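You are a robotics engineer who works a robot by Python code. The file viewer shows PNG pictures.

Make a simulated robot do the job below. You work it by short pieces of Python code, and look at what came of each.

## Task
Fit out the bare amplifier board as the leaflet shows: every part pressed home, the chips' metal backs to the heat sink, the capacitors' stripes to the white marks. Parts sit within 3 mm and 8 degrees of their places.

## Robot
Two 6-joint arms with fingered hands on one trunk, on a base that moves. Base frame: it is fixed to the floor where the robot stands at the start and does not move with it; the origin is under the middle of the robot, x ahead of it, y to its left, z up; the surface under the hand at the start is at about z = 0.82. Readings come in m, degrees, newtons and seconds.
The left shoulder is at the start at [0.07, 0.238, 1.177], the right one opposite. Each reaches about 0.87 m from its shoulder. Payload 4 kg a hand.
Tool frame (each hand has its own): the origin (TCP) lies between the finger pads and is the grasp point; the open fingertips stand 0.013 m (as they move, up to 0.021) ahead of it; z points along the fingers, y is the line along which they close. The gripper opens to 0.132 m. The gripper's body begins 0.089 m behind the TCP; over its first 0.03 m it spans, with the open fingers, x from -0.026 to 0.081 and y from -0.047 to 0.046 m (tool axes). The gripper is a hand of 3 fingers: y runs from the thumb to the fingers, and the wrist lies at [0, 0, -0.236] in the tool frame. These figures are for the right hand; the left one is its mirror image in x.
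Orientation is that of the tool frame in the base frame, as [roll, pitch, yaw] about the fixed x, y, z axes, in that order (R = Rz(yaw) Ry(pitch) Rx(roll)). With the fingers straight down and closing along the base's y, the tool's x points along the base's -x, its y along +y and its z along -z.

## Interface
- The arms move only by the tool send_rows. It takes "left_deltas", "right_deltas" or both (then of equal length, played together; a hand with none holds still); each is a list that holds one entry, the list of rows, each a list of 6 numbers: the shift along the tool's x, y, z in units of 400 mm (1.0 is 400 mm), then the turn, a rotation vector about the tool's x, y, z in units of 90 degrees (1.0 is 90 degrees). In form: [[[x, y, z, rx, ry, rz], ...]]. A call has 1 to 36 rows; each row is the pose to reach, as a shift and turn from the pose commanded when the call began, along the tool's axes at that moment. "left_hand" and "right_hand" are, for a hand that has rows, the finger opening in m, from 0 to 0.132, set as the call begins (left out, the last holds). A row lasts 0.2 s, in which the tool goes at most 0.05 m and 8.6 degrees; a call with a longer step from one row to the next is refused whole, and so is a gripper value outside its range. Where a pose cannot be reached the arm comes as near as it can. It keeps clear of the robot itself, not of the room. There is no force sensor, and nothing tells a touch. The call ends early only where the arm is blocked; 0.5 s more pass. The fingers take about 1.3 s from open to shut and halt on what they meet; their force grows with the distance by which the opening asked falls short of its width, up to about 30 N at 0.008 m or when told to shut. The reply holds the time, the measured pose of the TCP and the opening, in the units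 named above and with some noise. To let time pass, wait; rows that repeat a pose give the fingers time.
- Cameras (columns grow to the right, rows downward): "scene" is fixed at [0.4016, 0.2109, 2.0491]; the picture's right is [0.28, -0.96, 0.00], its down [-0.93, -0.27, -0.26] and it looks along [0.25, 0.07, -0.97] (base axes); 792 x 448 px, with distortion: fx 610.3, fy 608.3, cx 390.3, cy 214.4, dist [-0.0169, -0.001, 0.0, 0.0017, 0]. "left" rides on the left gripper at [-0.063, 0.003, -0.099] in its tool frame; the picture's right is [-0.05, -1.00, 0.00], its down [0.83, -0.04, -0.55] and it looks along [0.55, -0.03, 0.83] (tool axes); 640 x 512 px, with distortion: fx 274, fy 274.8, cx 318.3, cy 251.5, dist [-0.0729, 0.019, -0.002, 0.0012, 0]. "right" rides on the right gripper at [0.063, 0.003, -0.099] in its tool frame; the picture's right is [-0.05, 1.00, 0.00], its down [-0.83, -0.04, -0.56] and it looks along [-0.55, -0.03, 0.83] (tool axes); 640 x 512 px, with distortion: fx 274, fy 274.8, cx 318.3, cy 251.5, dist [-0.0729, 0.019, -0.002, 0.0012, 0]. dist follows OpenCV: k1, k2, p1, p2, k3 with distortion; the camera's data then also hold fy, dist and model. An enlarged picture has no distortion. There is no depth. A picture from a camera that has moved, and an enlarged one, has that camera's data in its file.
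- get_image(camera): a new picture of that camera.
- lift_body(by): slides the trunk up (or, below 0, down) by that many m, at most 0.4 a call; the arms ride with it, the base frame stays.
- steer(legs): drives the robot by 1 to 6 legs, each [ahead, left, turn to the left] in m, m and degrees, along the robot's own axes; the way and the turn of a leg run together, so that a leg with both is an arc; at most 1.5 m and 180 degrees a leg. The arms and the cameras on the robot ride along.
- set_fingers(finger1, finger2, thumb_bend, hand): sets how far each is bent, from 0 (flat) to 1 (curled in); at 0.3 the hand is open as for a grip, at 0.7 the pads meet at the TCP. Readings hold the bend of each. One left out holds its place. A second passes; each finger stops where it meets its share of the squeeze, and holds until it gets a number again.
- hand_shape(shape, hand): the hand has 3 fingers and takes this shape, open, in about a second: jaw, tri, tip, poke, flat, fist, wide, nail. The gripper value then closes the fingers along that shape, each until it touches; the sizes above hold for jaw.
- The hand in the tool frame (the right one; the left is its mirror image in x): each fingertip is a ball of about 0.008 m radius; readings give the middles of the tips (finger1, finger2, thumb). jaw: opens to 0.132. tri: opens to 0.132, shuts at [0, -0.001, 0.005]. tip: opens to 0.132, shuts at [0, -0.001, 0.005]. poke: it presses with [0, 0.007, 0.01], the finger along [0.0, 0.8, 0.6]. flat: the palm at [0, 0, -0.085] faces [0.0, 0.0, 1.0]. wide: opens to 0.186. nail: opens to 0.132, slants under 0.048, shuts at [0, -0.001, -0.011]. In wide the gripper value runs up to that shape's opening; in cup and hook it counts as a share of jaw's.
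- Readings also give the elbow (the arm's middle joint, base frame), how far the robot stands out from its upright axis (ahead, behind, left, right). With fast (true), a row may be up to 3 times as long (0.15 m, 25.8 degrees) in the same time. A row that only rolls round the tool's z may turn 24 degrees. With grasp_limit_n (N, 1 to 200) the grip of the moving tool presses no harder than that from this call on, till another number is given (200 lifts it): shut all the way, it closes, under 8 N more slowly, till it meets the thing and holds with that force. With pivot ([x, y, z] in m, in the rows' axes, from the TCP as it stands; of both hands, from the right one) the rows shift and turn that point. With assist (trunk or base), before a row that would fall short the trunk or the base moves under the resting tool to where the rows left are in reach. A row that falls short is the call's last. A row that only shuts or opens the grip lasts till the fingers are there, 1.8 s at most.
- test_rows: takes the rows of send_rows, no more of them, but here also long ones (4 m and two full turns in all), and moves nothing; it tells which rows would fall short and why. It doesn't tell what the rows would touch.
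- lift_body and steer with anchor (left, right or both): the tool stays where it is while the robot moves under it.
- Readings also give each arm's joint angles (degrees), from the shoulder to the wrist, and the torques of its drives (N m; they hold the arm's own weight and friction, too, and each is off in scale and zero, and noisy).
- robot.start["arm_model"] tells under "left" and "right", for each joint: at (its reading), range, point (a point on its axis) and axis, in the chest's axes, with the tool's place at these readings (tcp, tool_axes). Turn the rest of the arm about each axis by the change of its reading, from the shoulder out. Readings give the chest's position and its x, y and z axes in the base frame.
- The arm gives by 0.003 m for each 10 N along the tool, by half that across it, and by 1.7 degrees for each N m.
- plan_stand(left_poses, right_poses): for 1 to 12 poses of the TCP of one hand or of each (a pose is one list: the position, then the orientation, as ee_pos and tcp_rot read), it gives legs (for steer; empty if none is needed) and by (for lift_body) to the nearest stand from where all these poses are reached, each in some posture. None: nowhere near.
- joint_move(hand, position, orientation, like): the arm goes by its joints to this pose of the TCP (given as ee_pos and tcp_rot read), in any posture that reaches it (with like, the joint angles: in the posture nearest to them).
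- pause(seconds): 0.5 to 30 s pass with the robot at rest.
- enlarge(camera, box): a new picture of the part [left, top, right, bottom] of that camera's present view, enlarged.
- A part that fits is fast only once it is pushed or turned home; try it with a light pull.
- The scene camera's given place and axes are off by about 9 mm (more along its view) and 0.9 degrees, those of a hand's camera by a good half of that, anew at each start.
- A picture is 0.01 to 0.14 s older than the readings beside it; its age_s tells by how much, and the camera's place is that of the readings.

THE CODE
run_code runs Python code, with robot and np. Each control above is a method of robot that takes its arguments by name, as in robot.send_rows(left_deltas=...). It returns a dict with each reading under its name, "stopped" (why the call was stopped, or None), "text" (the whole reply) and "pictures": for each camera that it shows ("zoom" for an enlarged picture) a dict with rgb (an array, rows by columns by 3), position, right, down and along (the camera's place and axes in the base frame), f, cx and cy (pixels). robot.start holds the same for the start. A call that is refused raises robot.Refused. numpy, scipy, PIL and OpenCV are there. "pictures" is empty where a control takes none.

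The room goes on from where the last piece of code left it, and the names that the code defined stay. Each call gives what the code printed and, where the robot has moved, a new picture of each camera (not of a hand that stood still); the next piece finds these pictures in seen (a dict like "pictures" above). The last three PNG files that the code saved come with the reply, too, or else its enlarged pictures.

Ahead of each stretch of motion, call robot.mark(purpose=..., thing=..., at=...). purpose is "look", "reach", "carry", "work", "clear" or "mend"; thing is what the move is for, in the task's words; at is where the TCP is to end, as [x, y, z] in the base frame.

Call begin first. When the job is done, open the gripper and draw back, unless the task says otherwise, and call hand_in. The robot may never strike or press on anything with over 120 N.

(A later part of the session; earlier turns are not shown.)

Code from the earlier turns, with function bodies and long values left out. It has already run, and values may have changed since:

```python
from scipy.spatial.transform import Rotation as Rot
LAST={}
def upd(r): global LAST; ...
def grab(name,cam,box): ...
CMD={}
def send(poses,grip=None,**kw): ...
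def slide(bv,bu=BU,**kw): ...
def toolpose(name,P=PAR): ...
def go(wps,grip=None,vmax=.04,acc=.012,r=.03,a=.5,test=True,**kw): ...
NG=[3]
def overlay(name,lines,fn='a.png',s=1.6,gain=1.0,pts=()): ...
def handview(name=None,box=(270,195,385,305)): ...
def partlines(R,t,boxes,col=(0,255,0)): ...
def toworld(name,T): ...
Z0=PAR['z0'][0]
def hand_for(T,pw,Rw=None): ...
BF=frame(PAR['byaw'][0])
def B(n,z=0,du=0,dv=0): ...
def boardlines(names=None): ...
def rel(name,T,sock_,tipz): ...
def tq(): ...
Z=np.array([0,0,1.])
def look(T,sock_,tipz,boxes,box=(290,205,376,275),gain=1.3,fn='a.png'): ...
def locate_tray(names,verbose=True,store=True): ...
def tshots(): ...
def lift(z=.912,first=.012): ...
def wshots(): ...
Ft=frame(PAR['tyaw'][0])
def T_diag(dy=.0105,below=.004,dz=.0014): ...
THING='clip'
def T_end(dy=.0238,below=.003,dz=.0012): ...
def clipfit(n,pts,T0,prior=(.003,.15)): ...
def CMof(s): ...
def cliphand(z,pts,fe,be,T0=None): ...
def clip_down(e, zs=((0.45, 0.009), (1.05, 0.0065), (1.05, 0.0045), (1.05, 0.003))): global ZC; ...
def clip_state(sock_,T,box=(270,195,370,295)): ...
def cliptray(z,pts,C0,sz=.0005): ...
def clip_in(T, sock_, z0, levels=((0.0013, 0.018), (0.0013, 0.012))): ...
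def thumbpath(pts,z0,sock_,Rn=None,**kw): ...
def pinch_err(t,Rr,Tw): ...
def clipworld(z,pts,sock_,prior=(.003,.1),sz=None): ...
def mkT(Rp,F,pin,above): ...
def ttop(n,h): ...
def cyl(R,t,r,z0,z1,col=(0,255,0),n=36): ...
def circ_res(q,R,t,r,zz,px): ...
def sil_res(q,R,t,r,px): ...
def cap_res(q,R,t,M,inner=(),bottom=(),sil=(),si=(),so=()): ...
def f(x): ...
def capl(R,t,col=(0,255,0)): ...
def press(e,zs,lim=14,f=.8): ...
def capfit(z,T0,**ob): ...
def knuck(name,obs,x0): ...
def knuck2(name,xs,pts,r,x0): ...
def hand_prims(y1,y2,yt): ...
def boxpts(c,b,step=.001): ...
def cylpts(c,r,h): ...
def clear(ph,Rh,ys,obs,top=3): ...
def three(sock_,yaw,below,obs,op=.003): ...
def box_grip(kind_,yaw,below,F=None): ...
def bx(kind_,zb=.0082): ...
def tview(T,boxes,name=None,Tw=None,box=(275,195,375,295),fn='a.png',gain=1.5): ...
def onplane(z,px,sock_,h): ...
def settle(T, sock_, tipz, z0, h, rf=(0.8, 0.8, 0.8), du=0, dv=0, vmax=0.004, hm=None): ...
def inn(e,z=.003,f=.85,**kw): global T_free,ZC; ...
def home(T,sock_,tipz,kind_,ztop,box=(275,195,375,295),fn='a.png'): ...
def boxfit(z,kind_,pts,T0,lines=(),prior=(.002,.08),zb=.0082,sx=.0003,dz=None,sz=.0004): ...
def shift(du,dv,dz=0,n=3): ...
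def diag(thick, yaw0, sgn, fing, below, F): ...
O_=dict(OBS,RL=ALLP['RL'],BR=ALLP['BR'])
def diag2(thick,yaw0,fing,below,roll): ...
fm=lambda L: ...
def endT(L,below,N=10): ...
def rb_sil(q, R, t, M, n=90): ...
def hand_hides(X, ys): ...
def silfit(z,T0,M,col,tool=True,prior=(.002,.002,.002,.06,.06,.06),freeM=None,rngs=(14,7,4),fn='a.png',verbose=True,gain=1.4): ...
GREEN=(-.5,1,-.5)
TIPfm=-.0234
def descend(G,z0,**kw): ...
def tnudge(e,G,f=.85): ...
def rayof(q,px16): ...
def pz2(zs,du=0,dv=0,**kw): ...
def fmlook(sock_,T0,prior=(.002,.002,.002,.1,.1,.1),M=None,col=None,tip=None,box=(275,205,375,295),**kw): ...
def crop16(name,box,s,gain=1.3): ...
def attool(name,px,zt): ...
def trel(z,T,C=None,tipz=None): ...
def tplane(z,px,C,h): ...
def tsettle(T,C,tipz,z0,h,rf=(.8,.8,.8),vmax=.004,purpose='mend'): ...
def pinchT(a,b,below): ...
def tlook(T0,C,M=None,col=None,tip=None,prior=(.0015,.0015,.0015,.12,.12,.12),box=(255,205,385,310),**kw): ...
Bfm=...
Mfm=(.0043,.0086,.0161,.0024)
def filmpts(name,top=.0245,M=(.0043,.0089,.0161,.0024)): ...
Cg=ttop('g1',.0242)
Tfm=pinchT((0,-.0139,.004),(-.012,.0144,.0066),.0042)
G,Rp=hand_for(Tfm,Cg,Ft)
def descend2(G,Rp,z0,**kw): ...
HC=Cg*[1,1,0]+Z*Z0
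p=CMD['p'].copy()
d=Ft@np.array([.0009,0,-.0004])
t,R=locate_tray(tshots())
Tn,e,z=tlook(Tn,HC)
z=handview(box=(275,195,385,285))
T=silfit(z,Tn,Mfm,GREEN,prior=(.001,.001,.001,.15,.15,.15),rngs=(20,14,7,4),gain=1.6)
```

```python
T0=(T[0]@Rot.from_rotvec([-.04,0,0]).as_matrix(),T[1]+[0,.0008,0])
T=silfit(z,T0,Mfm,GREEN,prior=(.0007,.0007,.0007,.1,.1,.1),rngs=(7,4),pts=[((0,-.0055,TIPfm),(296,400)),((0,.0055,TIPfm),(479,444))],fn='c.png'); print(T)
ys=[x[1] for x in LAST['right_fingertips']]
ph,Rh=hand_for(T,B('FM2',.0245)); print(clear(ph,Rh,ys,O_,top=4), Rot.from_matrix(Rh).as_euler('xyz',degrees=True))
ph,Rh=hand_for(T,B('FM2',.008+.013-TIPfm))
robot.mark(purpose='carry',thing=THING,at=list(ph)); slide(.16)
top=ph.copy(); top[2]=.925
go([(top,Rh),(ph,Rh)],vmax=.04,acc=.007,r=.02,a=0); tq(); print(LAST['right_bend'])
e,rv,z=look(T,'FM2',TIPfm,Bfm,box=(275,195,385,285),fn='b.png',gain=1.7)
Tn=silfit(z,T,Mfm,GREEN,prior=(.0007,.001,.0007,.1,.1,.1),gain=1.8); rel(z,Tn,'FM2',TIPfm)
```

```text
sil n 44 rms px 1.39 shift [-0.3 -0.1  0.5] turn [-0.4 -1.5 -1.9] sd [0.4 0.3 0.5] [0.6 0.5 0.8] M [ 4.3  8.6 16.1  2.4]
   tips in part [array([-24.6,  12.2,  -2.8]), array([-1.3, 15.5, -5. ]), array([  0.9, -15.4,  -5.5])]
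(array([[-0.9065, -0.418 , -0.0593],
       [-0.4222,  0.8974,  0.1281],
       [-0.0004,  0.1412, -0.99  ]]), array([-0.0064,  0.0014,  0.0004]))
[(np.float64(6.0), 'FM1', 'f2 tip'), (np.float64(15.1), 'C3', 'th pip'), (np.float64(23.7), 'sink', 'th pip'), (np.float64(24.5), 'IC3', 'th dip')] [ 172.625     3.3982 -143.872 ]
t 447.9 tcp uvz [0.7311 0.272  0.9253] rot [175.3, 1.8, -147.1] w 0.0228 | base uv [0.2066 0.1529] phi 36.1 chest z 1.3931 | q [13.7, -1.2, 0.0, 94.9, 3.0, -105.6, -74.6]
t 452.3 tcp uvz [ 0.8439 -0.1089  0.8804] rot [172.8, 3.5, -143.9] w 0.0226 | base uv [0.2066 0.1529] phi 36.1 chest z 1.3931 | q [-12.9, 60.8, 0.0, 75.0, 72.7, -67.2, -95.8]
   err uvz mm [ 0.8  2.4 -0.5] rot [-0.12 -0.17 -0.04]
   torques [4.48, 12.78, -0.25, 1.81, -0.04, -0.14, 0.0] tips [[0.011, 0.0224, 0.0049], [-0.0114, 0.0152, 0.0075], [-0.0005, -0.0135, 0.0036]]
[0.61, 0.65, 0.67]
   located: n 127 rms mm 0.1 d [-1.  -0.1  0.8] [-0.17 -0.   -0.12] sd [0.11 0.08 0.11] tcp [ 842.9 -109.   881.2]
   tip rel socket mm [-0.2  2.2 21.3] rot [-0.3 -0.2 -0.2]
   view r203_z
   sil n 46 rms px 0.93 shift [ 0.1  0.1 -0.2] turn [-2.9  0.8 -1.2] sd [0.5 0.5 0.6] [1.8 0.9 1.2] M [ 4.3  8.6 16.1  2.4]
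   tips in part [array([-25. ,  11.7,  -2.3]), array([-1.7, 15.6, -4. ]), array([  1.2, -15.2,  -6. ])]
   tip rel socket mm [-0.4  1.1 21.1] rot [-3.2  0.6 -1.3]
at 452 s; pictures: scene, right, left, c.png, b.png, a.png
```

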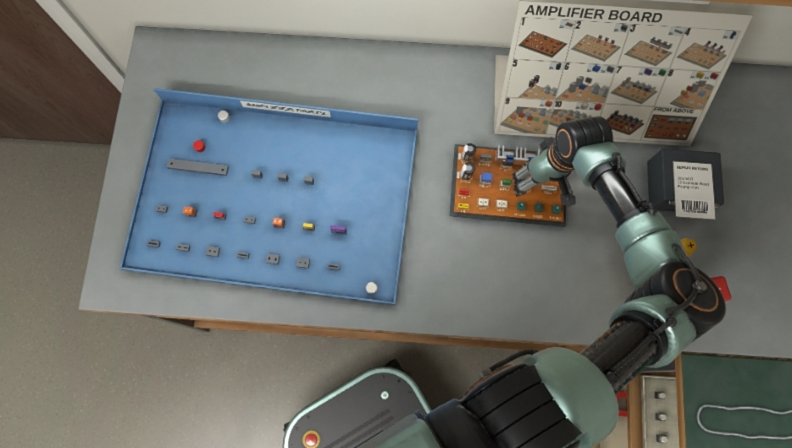

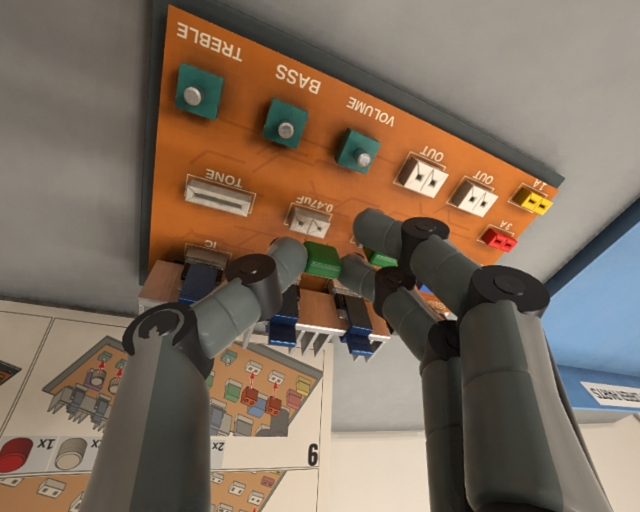

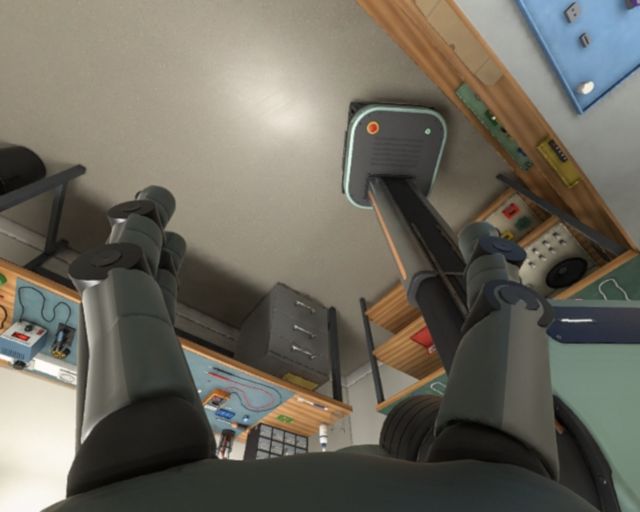

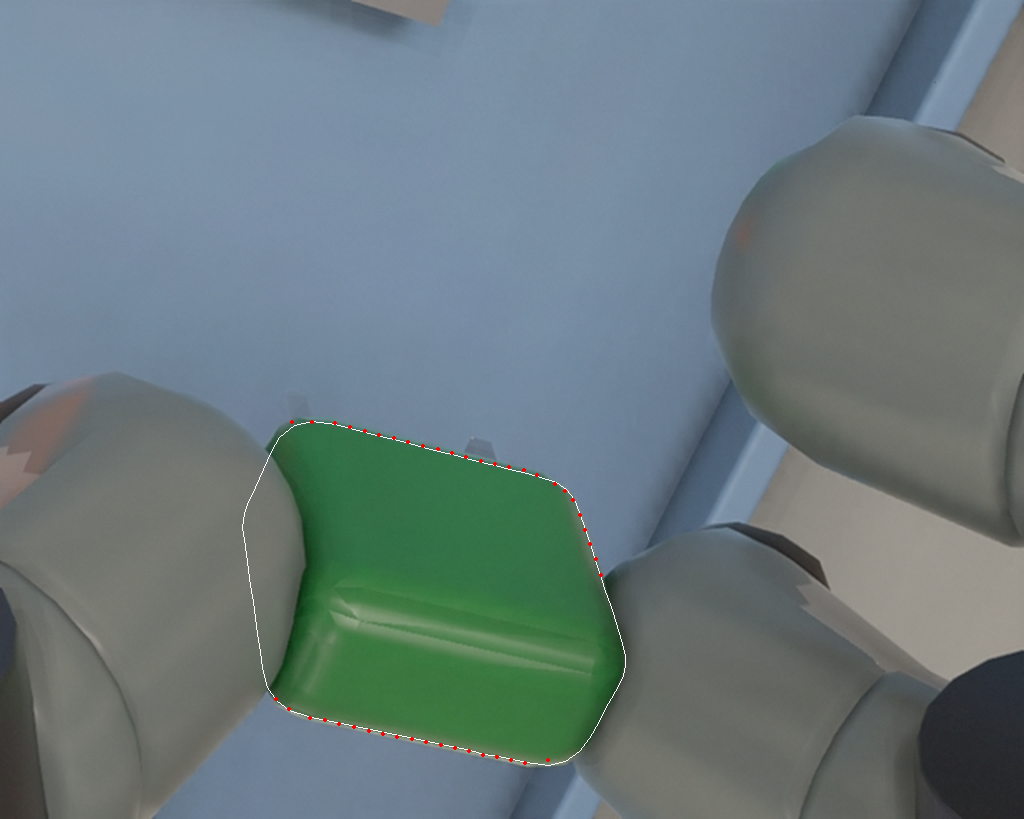

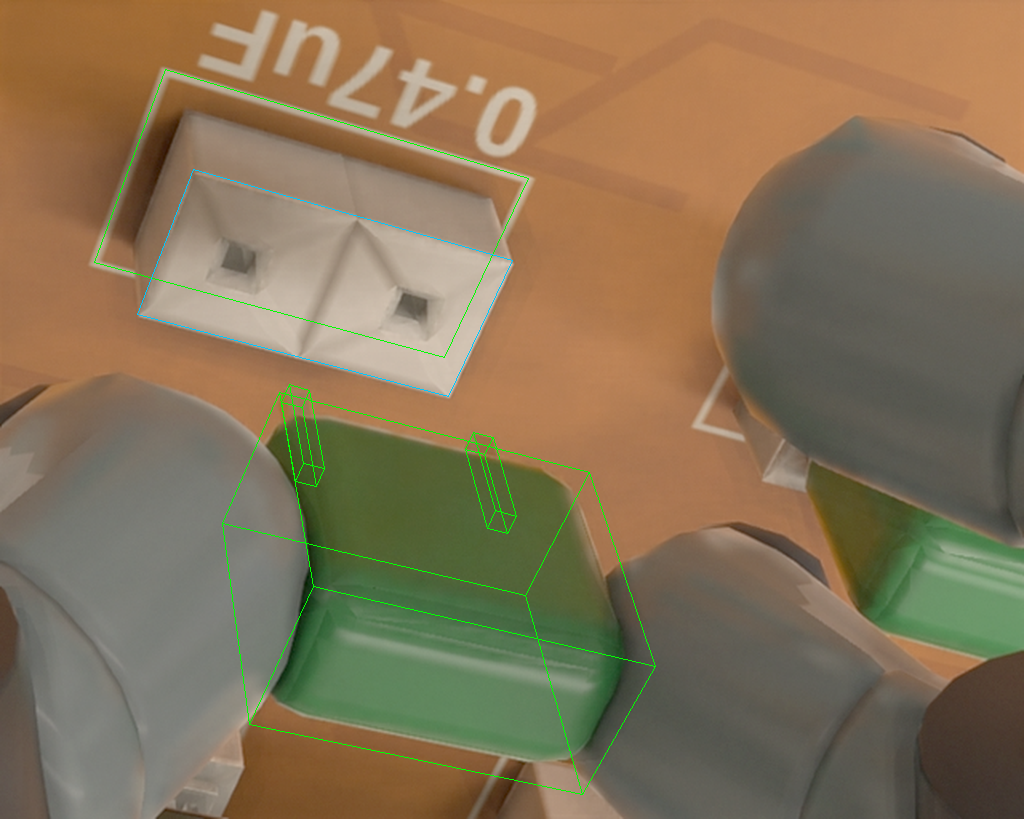

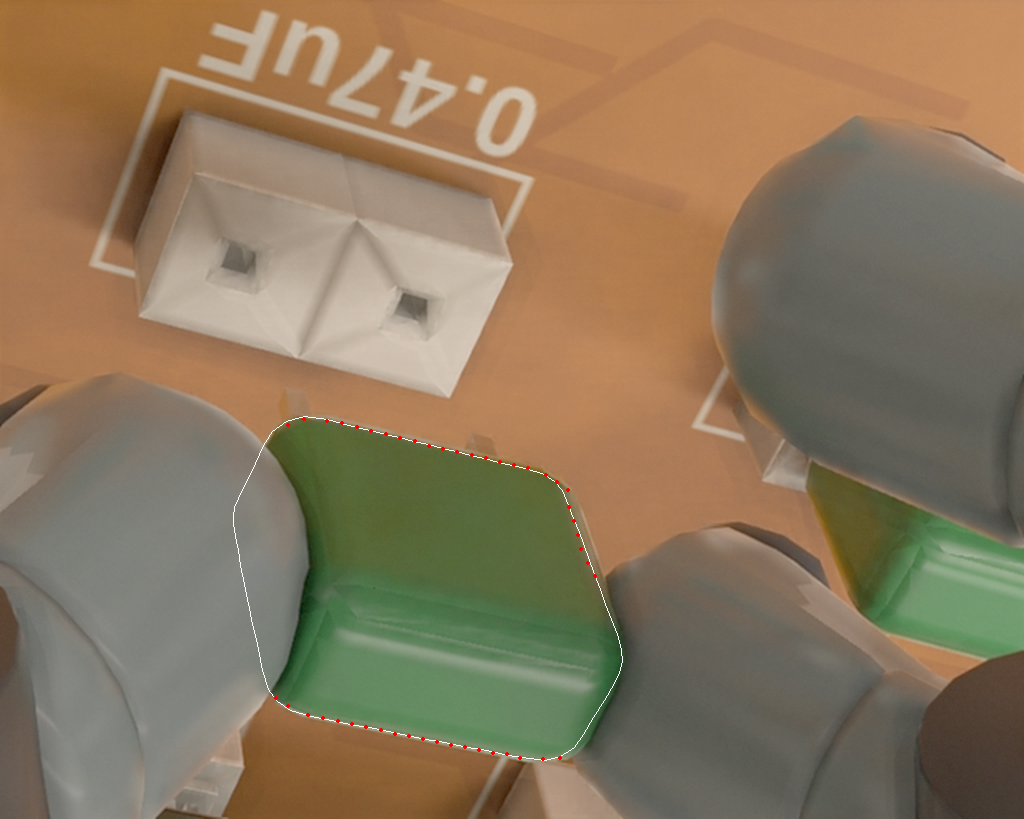

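```python
settle(T,'FM2',TIPfm,z,.0095,rf=(.8,.6,.6))
e,rv,z=look(T,'FM2',TIPfm,Bfm,box=(275,195,385,285),fn='b.png',gain=1.8)
```

```text
t 453.6 tcp uvz [ 0.8461 -0.1114  0.8699] rot [172.3, 3.6, -144.0] w 0.0226 | base uv [0.2066 0.1529] phi 36.1 chest z 1.3931 | q [-10.7, 58.4, 0.0, 71.7, 71.4, -67.6, -98.6]
   err uvz mm [2.7 2.1 0.8] rot [ 0.15 -0.15 -0.2 ]
   located: n 108 rms mm 0.1 d [-0.8  0.6 -0.1] [-0.1  -0.07 -0.1 ] sd [0.08 0.06 0.12] tcp [ 845.2 -110.9  869.8]
   tip rel socket mm [2.2 0.5 9.9] rot [ 0.3 -0.1 -0.2]
   view r204_z
at 454 s; pictures: scene, right, b.png
```

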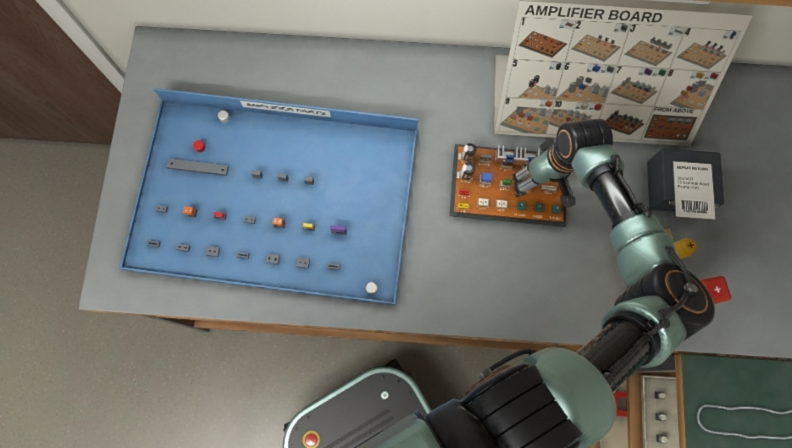

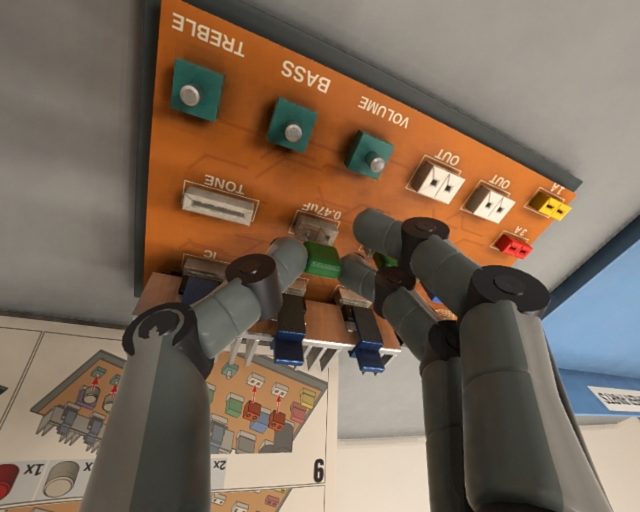

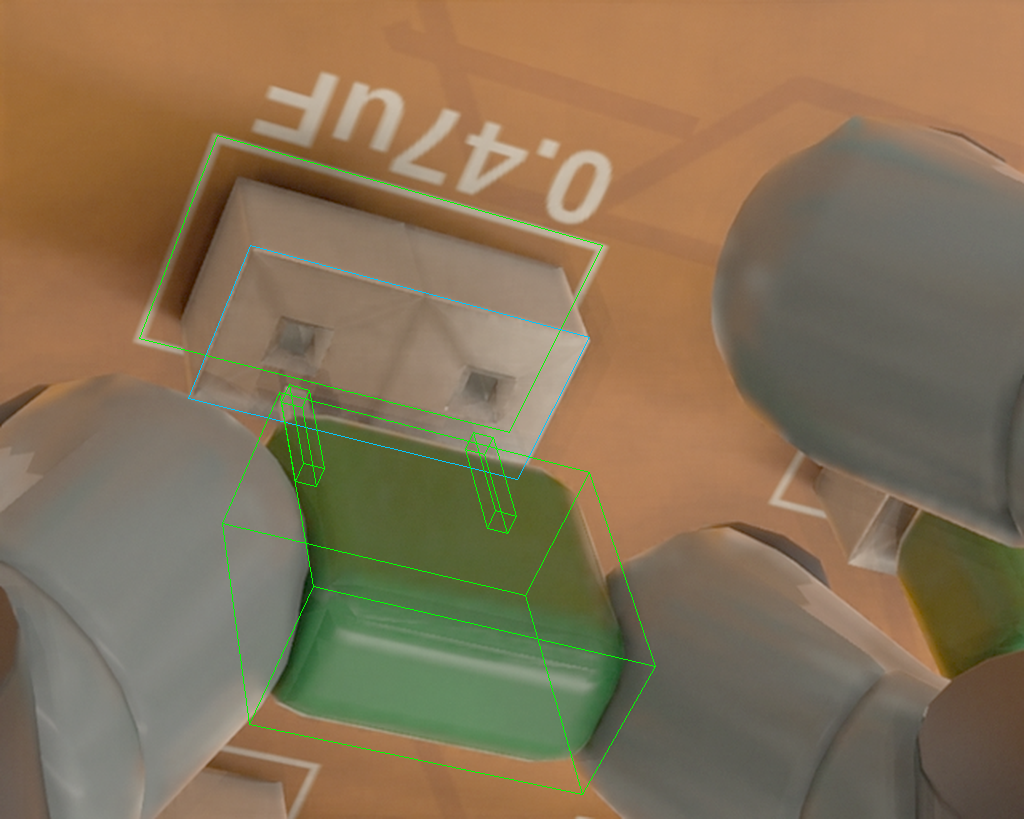

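```python
shift(-1.7,-.3,-.8)
e,rv,z=look(T,'FM2',TIPfm,Bfm,box=(275,195,385,285),fn='b.png',gain=1.8)
```

```text
t 454.5 tcp uvz [ 0.8412 -0.1128  0.8696] rot [172.5, 3.4, -143.9] w 0.0226 | base uv [0.2066 0.1529] phi 36.1 chest z 1.3931 | q [-11.8, 59.0, 0.0, 72.4, 71.9, -67.0, -98.1]
   err uvz mm [-0.5  1.   1.3] rot [-0.11 -0.05 -0.12]
   located: n 95 rms mm 0.09 d [ 0.8  0.6 -0.2] [ 0.01 -0.21 -0.19] sd [0.06 0.05 0.11] tcp [ 842.  -112.2  869.4]
   tip rel socket mm [-1.  -0.9  9.6] rot [ 0.1 -0.2 -0.2]
   view r205_z
at 455 s; pictures: scene, b.png
```

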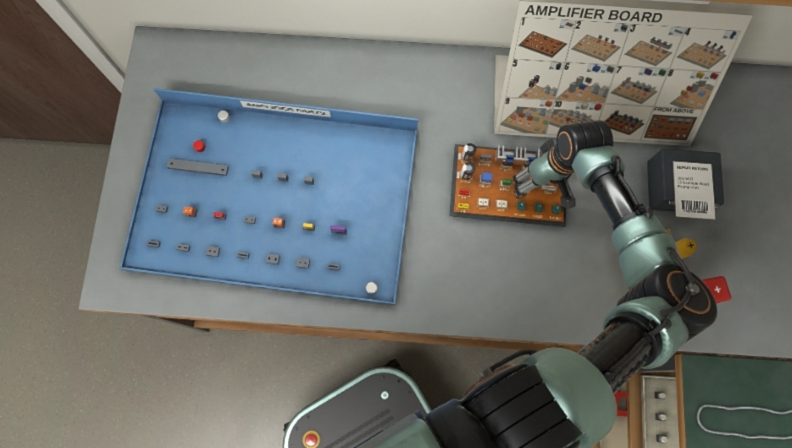

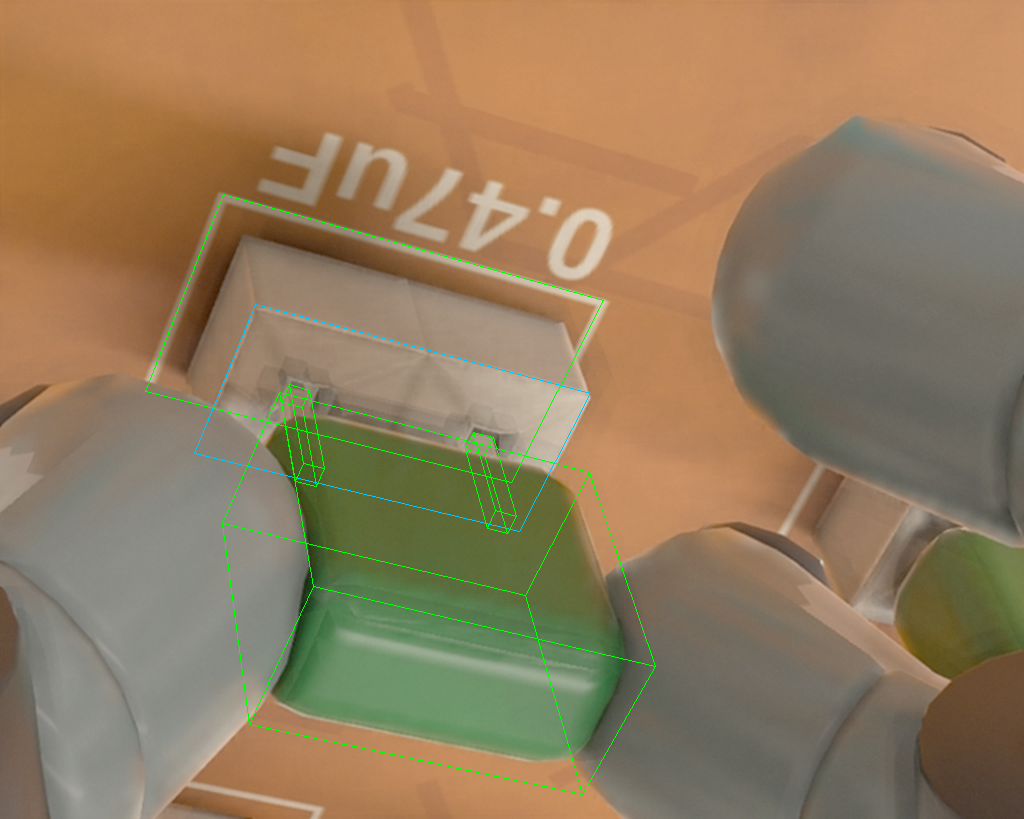

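```python
inn(np.array([-.0008,-.0006,e[2]]),.0035,f=.9); tq()
Tn,e,z=fmlook('FM2',T,prior=(.001,.001,.001,.1,.1,.1),box=(275,195,385,285),gain=1.8); rel(z,T,'FM2',TIPfm)
```

```text
t 456.0 tcp uvz [ 0.8416 -0.1113  0.8643] rot [172.5, 3.6, -143.9] w 0.0223 | base uv [0.2065 0.1528] phi 36.1 chest z 1.3932 | q [-10.6, 57.6, 0.0, 71.4, 70.6, -67.3, -98.8]
   err uvz mm [-0.8  2.   2.1] rot [-0.03 -0.23 -0.12]
   hand pushes with uvz N [ 0.2  0.5 -4.8]
   torques [3.04, 11.4, -0.43, 1.78, 0.06, -0.02, 0.06] tips [[0.011, 0.0224, 0.0049], [-0.0114, 0.0152, 0.0075], [0.0004, -0.0127, 0.003]]
   located: n 95 rms mm 0.09 d [1.2 0.8 0.4] [-0.02 -0.15 -0.18] sd [0.06 0.05 0.1 ] tcp [ 842.8 -110.5  864.7]
   sil n 43 rms px 0.86 shift [0.3 0.9 0. ] turn [-3.3 -1.5 -0.8] sd [0.7 0.4 0.8] [1.6 1.1 1.1] M [ 4.3  8.6 16.1  2.4]
   tips in part [array([-25.2,  11.1,  -1.5]), array([-2. , 14.9, -4.1]), array([ -0.5, -15.7,  -5.7])]
   tip rel socket mm [0.7 0.4 4.9] rot [-3.1 -1.8 -1. ]
   top [ 0.   1.7 28.3] r206_z
   tip rel socket mm [-0.2  0.9  4.9] rot [ 0.2 -0.3 -0.2]
at 456 s; pictures: scene, right, a.png
```

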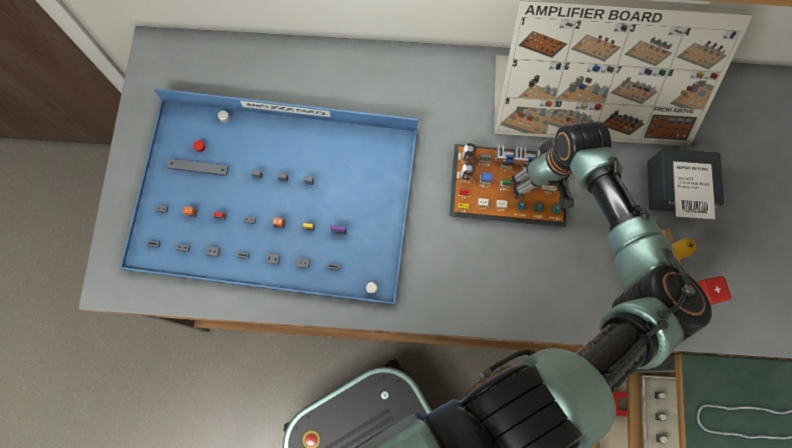

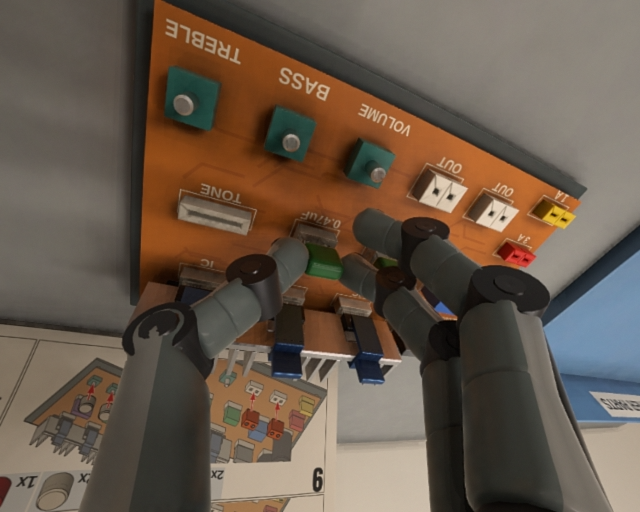

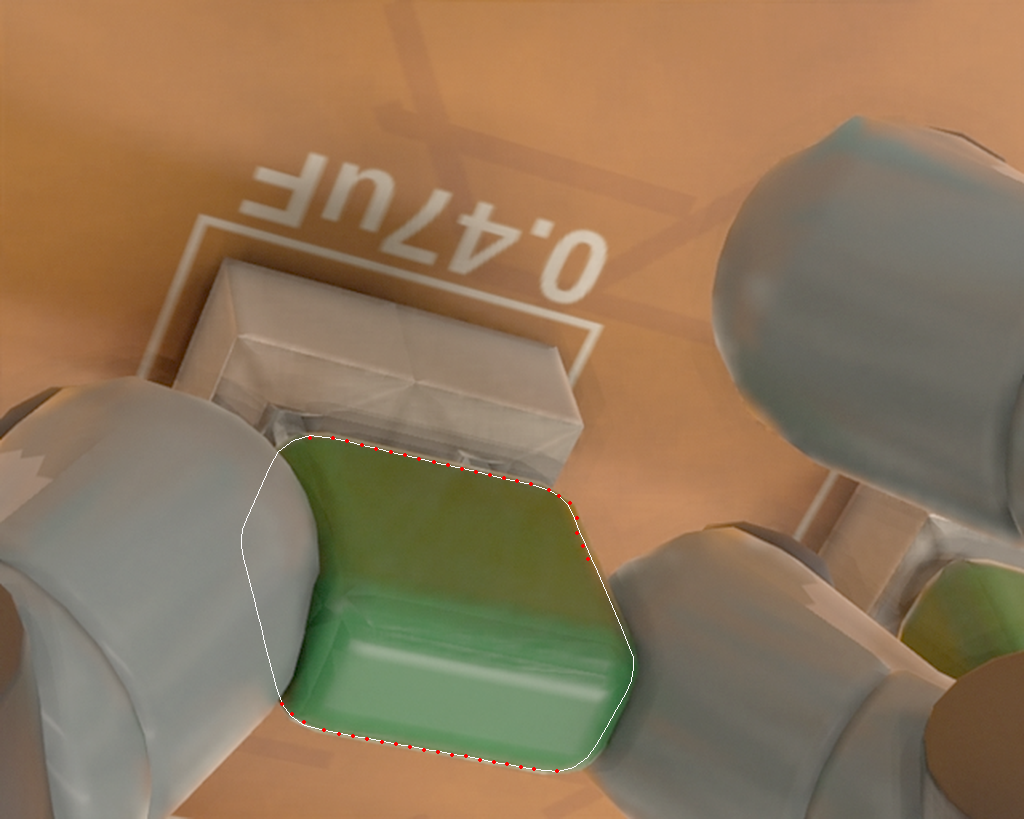

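```python
pz2([3,1.7,.2,-1.4,-3,-4.6,-6,-7],du=.1,dv=-1.5); tq()
Tn,e,z=fmlook('FM2',Tn,prior=(.001,.001,.003,.1,.1,.1),box=(275,195,385,285),gain=1.8); rel(z,T,'FM2',TIPfm)
```

```text
t 458.1 tcp uvz [ 0.843  -0.1093  0.8555] rot [172.4, 3.7, -143.9] w 0.0261 | base uv [0.2066 0.1529] phi 36.1 chest z 1.3936 | q [-9.2, 55.9, 0.0, 69.4, 69.3, -67.3, -100.3]
   err uvz mm [0.5 5.5 3.8] rot [ 0.1  -0.28 -0.11]
   hand pushes with uvz N [ 0.4 -2.4 -4.8]
   torques [3.14, 12.03, -0.3, 0.44, -0.65, -0.28, 0.04] tips [[0.011, 0.0224, 0.0049], [-0.012, 0.0133, 0.0072], [0.0, -0.0173, 0.0066]]
   located: n 71 rms mm 0.09 d [-0.3 -0.4 -0.2] [ 0.01 -0.13 -0.14] sd [0.06 0.06 0.1 ] tcp [ 842.7 -109.7  855.3]
   sil n 24 rms px 1.01 shift [-0.3 -3.5  0.3] turn [14.1  6.4 10.7] sd [1.1 0.7 1.1] [1.7 4.6 1.8] M [ 4.3  8.6 16.1  2.4]
   tips in part [array([-21.3,  17.7,  -8.4]), array([ 3.4, 15. , -8.2]), array([ -0.1, -17.6,  -6.2])]
   tip rel socket mm [-2.8  3.3 -3.6] rot [11.   4.7  9.8]
   top [-0.5 -1.  19.3] r207_z
   tip rel socket mm [-0.3  1.7 -4.5] rot [ 0.3 -0.3 -0.1]
at 458 s; pictures: scene, right, a.png
```

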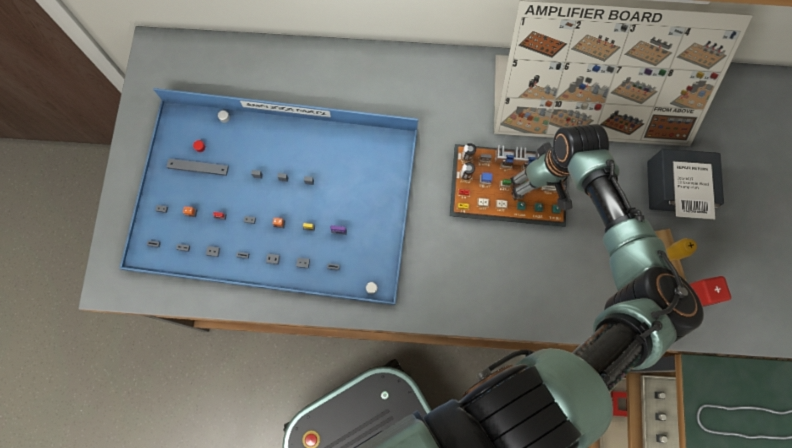

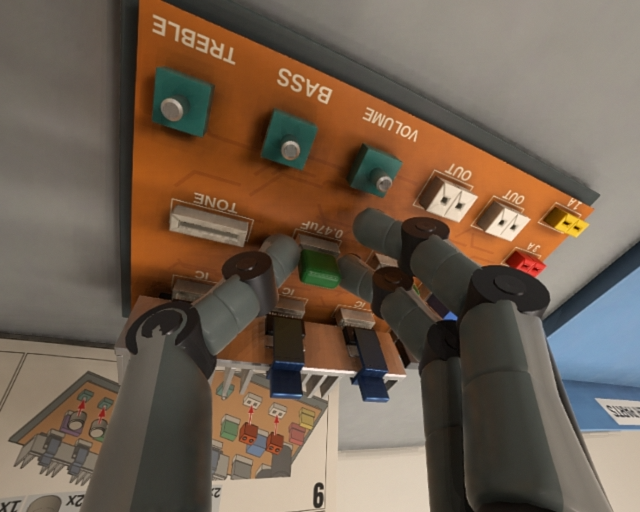

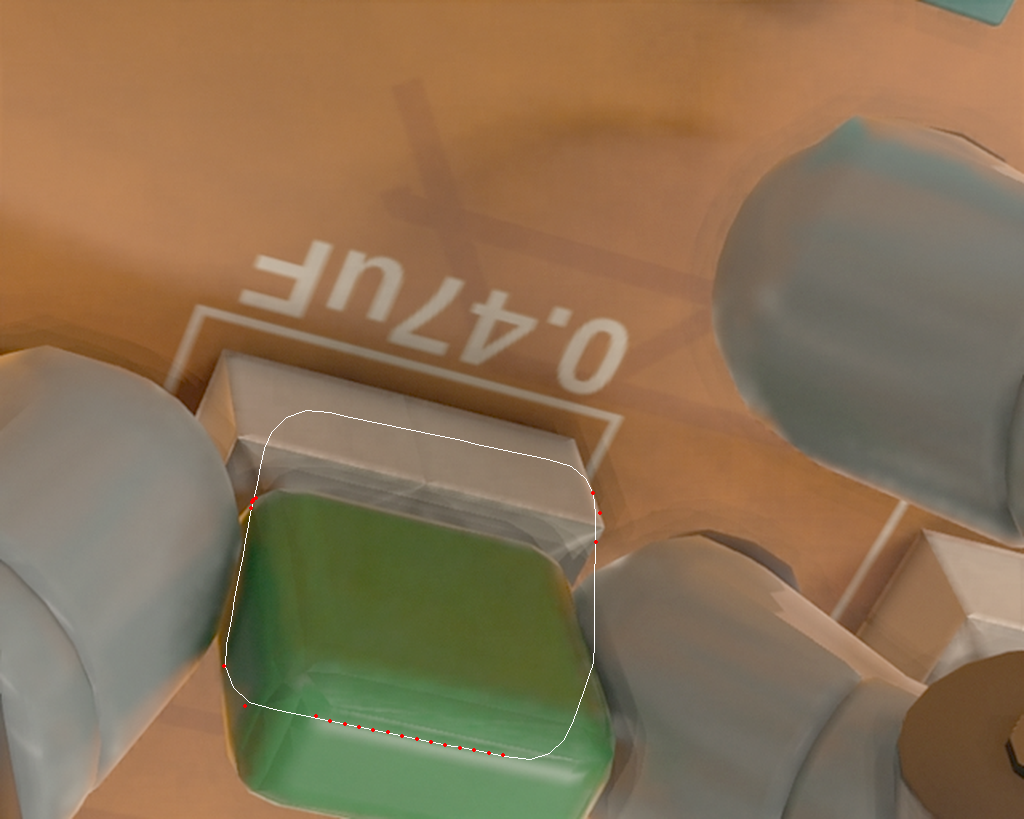

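```python
grab(z,'right',[265,215,385,310]); t,R=toolpose(z)
Tn=silfit(z,(R.T@BF,R.T@(B('FM2',.0245)-t)),Mfm,GREEN,prior=(.001,.001,.002,.1,.1,.1),gain=1.7); rel(z,Tn,'FM2',TIPfm)
Rw,pw=toworld(z,Tn); print('top',(BF.T@(pw-B('FM2'))*1000).round(1))
for p_ in LAST['right_fingertips']:
    X=BF.T@(t+R@np.array(p_)-B('FM2'))*1000; d=np.maximum(np.abs(X-[0,0,4])-[5.06,10,4],0); print(X.round(1),'to socket',np.linalg.norm(d).round(1))
print(clear(t,R,[x[1] for x in LAST['right_fingertips']],O_,top=4), LAST['right_bend'])
overlay(z,partlines(BF,B('FM2',.0245),Bfm[:1])+boardlines(['FM2']),'b.png',gain=1.8)
```

```text
sil n 48 rms px 0.93 shift [0.4 0.1 0.1] turn [-1.8  0.1 -1.7] sd [0.8 0.4 0.8] [1.4 1.3 1. ] M [ 4.3  8.6 16.1  2.4]
   tips in part [array([-25.8,  13.3,  -8.2]), array([ -1.2,  15.9, -10.1]), array([  1.8, -16.5, -15.3])]
   tip rel socket mm [ 0.4 -0.7  1.2] rot [-1.8  0.1 -1.7]
top [ 0.4  0.1 24.6]
[-25.1  13.9  16. ] to socket 21.9
[-0.3 15.6 14. ] to socket 8.3
[  1.6 -16.9   9.8] to socket 7.1
[(np.float64(1.5), 'FM1', 'f2 dip'), (np.float64(11.4), 'C3', 'th pip'), (np.float64(20.2), 'sink', 'th pip'), (np.float64(21.2), 'IC3', 'th dip')] [0.61, 0.66, 0.68]
at 458 s; pictures: a.png, b.png
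```

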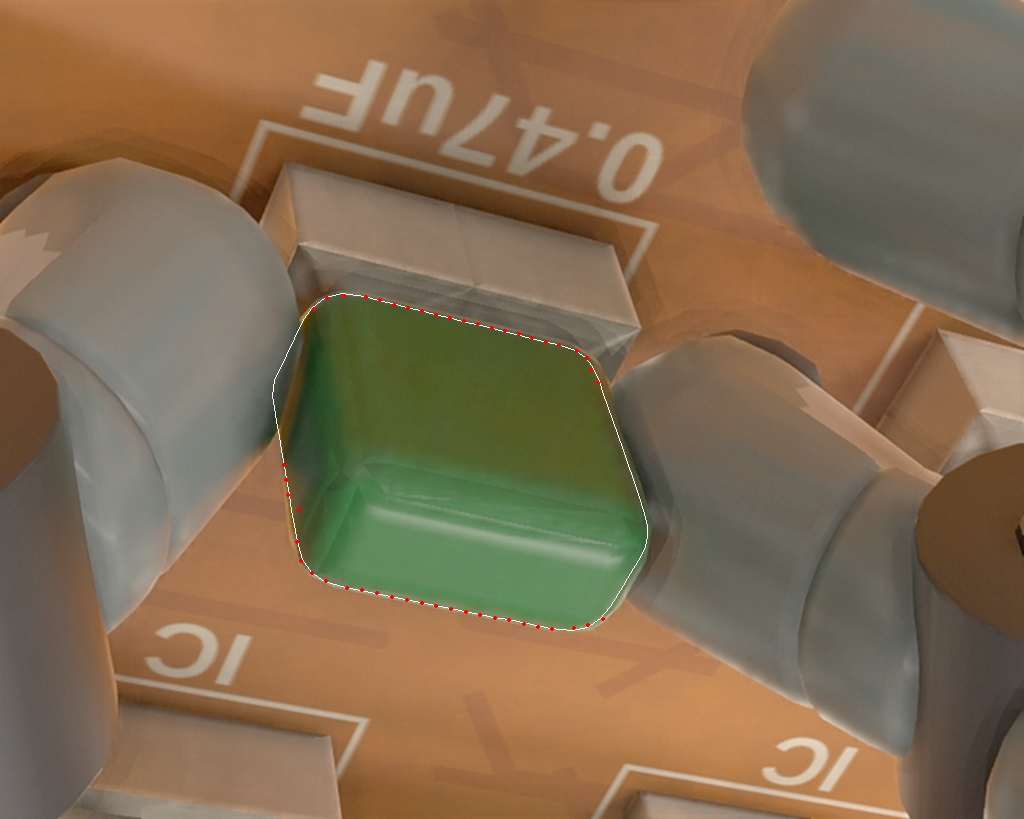

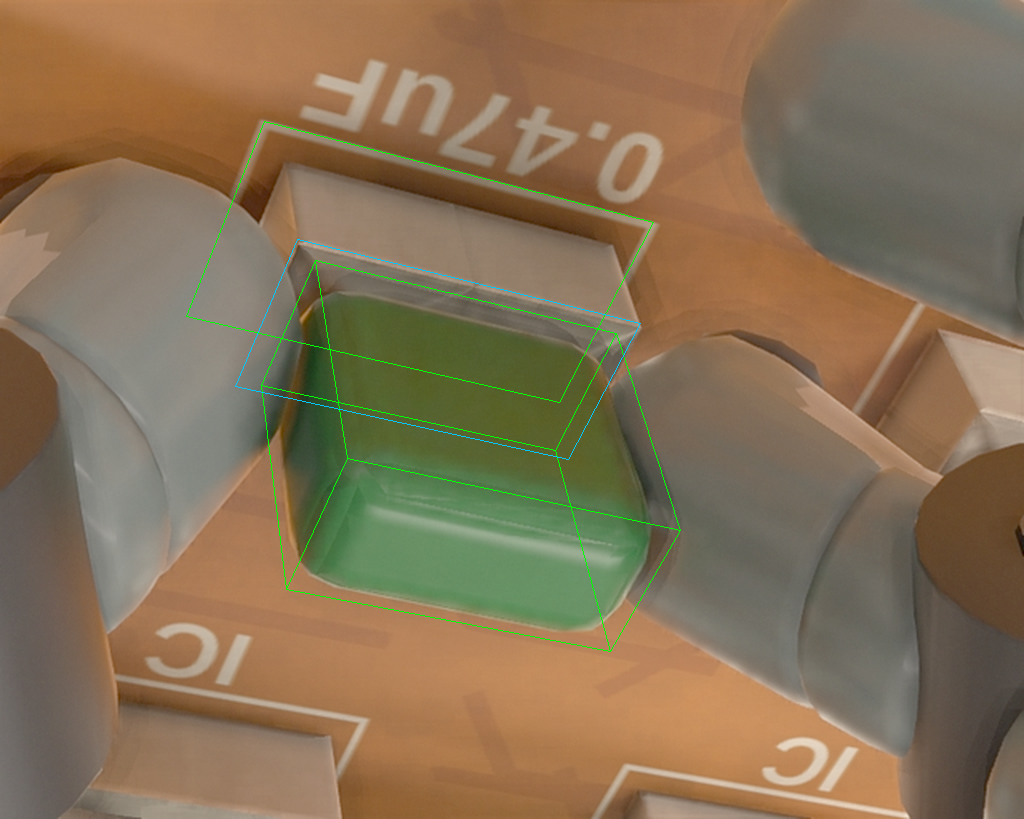

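```python
pz2([-5.8,-4.4,-3,-1.8,-1,-.6],du=0,dv=.5); tq()
Tn,e,z=fmlook('FM2',Tn,prior=(.001,.002,.003,.1,.1,.1),box=(265,205,385,300),gain=1.8); rel(z,T,'FM2',TIPfm)
```

```text
t 459.5 tcp uvz [ 0.8429 -0.1112  0.8567] rot [172.4, 3.5, -144.0] w 0.0221 | base uv [0.2066 0.1528] phi 36.1 chest z 1.3936 | q [-9.8, 56.5, 0.0, 70.1, 69.7, -67.3, -99.8]
   err uvz mm [ 0.5  3.1 -1.4] rot [ 0.02 -0.1  -0.21]
   hand pushes with uvz N [-1.5 -0.7  1.3]
   torques [4.43, 13.03, -0.27, 1.98, 0.03, -0.51, 0.07] tips [[0.011, 0.0224, 0.0049], [-0.0121, 0.0156, 0.0084], [-0.0001, -0.0131, 0.0057]]
   located: n 71 rms mm 0.08 d [-0.2 -0.4  0.2] [-0.04 -0.23 -0.09] sd [0.06 0.08 0.1 ] tcp [ 842.8 -111.6  856.9]
   sil n 42 rms px 0.42 shift [-0.3  2.3 -2.1] turn [ 0.9 -1.4  0.2] sd [1.1 0.6 1.2] [1.2 1.7 0.8] M [ 4.3  8.6 16.1  2.4]
   tips in part [array([-25.6,  11. ,  -5.6]), array([-2. , 15.7, -8.9]), array([ -0. , -15.4, -11.4])]
   tip rel socket mm [ 0.7 -0.1  0.6] rot [-1.1 -1.2 -1.6]
   top [ 0.2  0.3 24. ] r208_z
   tip rel socket mm [-0.3 -0.3 -3. ] rot [ 0.2 -0.2 -0.2]
at 460 s; pictures: scene, right, a.png
```

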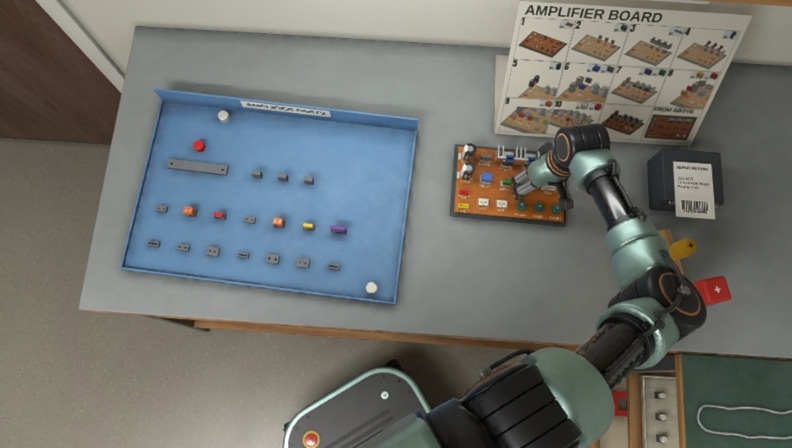

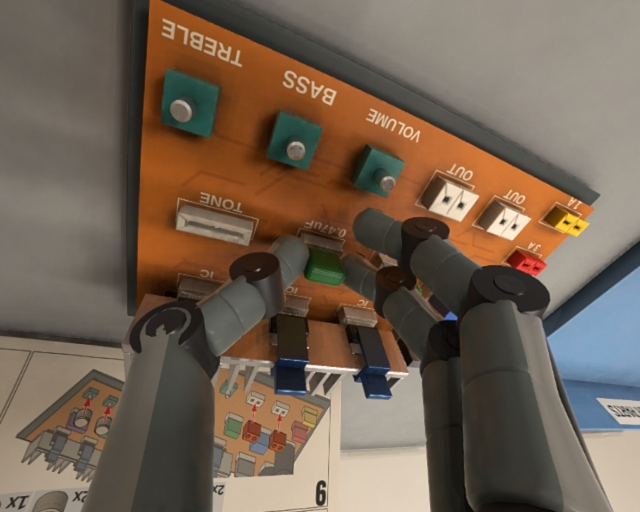

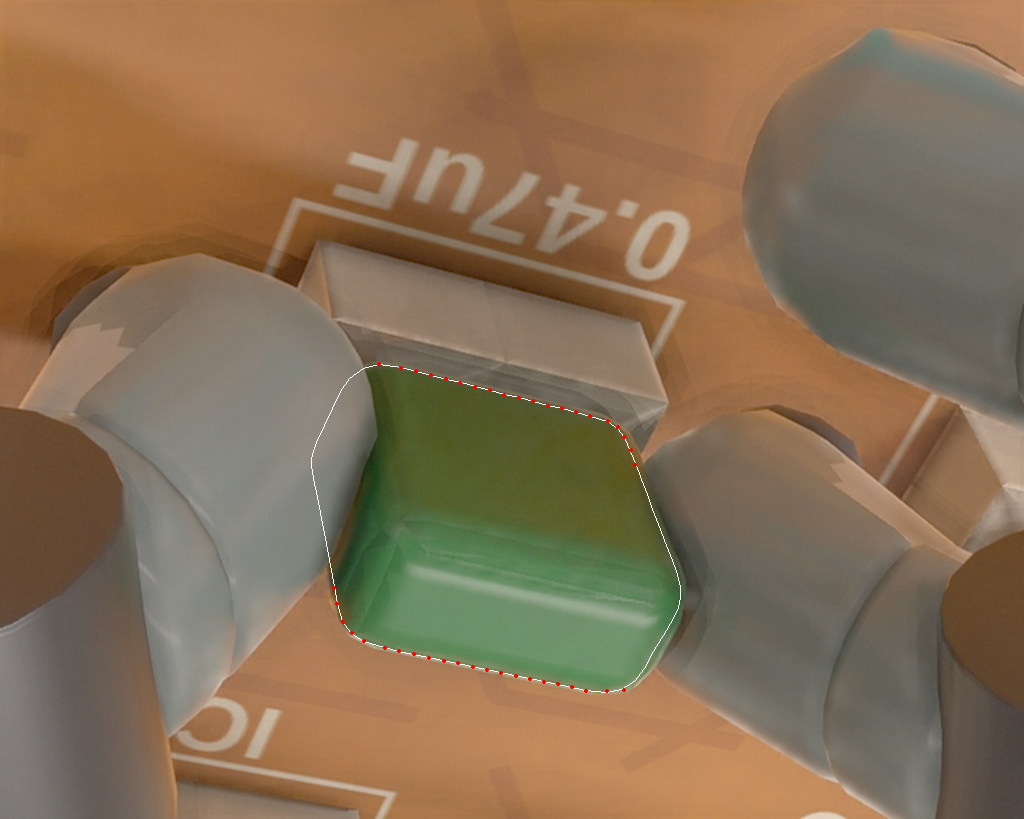

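```python
pz2([.4,1.4,2.0]); tq()
Tn,e,z=fmlook('FM2',Tn,prior=(.001,.002,.003,.1,.1,.1),box=(265,205,385,300),gain=1.8); rel(z,T,'FM2',TIPfm)
```

```text
t 460.4 tcp uvz [ 0.8424 -0.1122  0.8594] rot [172.4, 3.5, -144.0] w 0.0223 | base uv [0.2066 0.1529] phi 36.1 chest z 1.3932 | q [-10.5, 57.2, 0.0, 70.7, 70.4, -67.1, -99.4]
   err uvz mm [-0.   2.  -1.3] rot [ 0.02 -0.1  -0.21]
   hand pushes with uvz N [-1.1 -0.8  4.4]
   torques [4.43, 14.69, -0.34, 2.71, 0.12, -0.27, 0.08] tips [[0.011, 0.0224, 0.0049], [-0.0121, 0.0156, 0.0084], [-0.0001, -0.0131, 0.0057]]
   located: n 76 rms mm 0.08 d [ 0.2 -0.2  0.1] [-0.06 -0.18 -0.09] sd [0.06 0.08 0.1 ] tcp [ 842.7 -112.4  859.5]
   sil n 41 rms px 0.98 shift [-0.  -0.2 -1.7] turn [ 0.9  0.4 -1.3] sd [0.9 0.6 1. ] [2.1 1.3 1.3] M [ 4.3  8.6 16.1  2.4]
   tips in part [array([-25.8,  10.6,  -4.2]), array([-2.2, 15.7, -7.5]), array([  0.4, -15.3,  -9.4])]
   tip rel socket mm [ 0.5 -0.8  1.4] rot [-0.2 -0.9 -2.8]
   top [ 0.1 -0.7 24.8] r209_z
   tip rel socket mm [-0.4 -1.1 -0.4] rot [ 0.2 -0.2 -0.2]
at 460 s; pictures: scene, a.png
```

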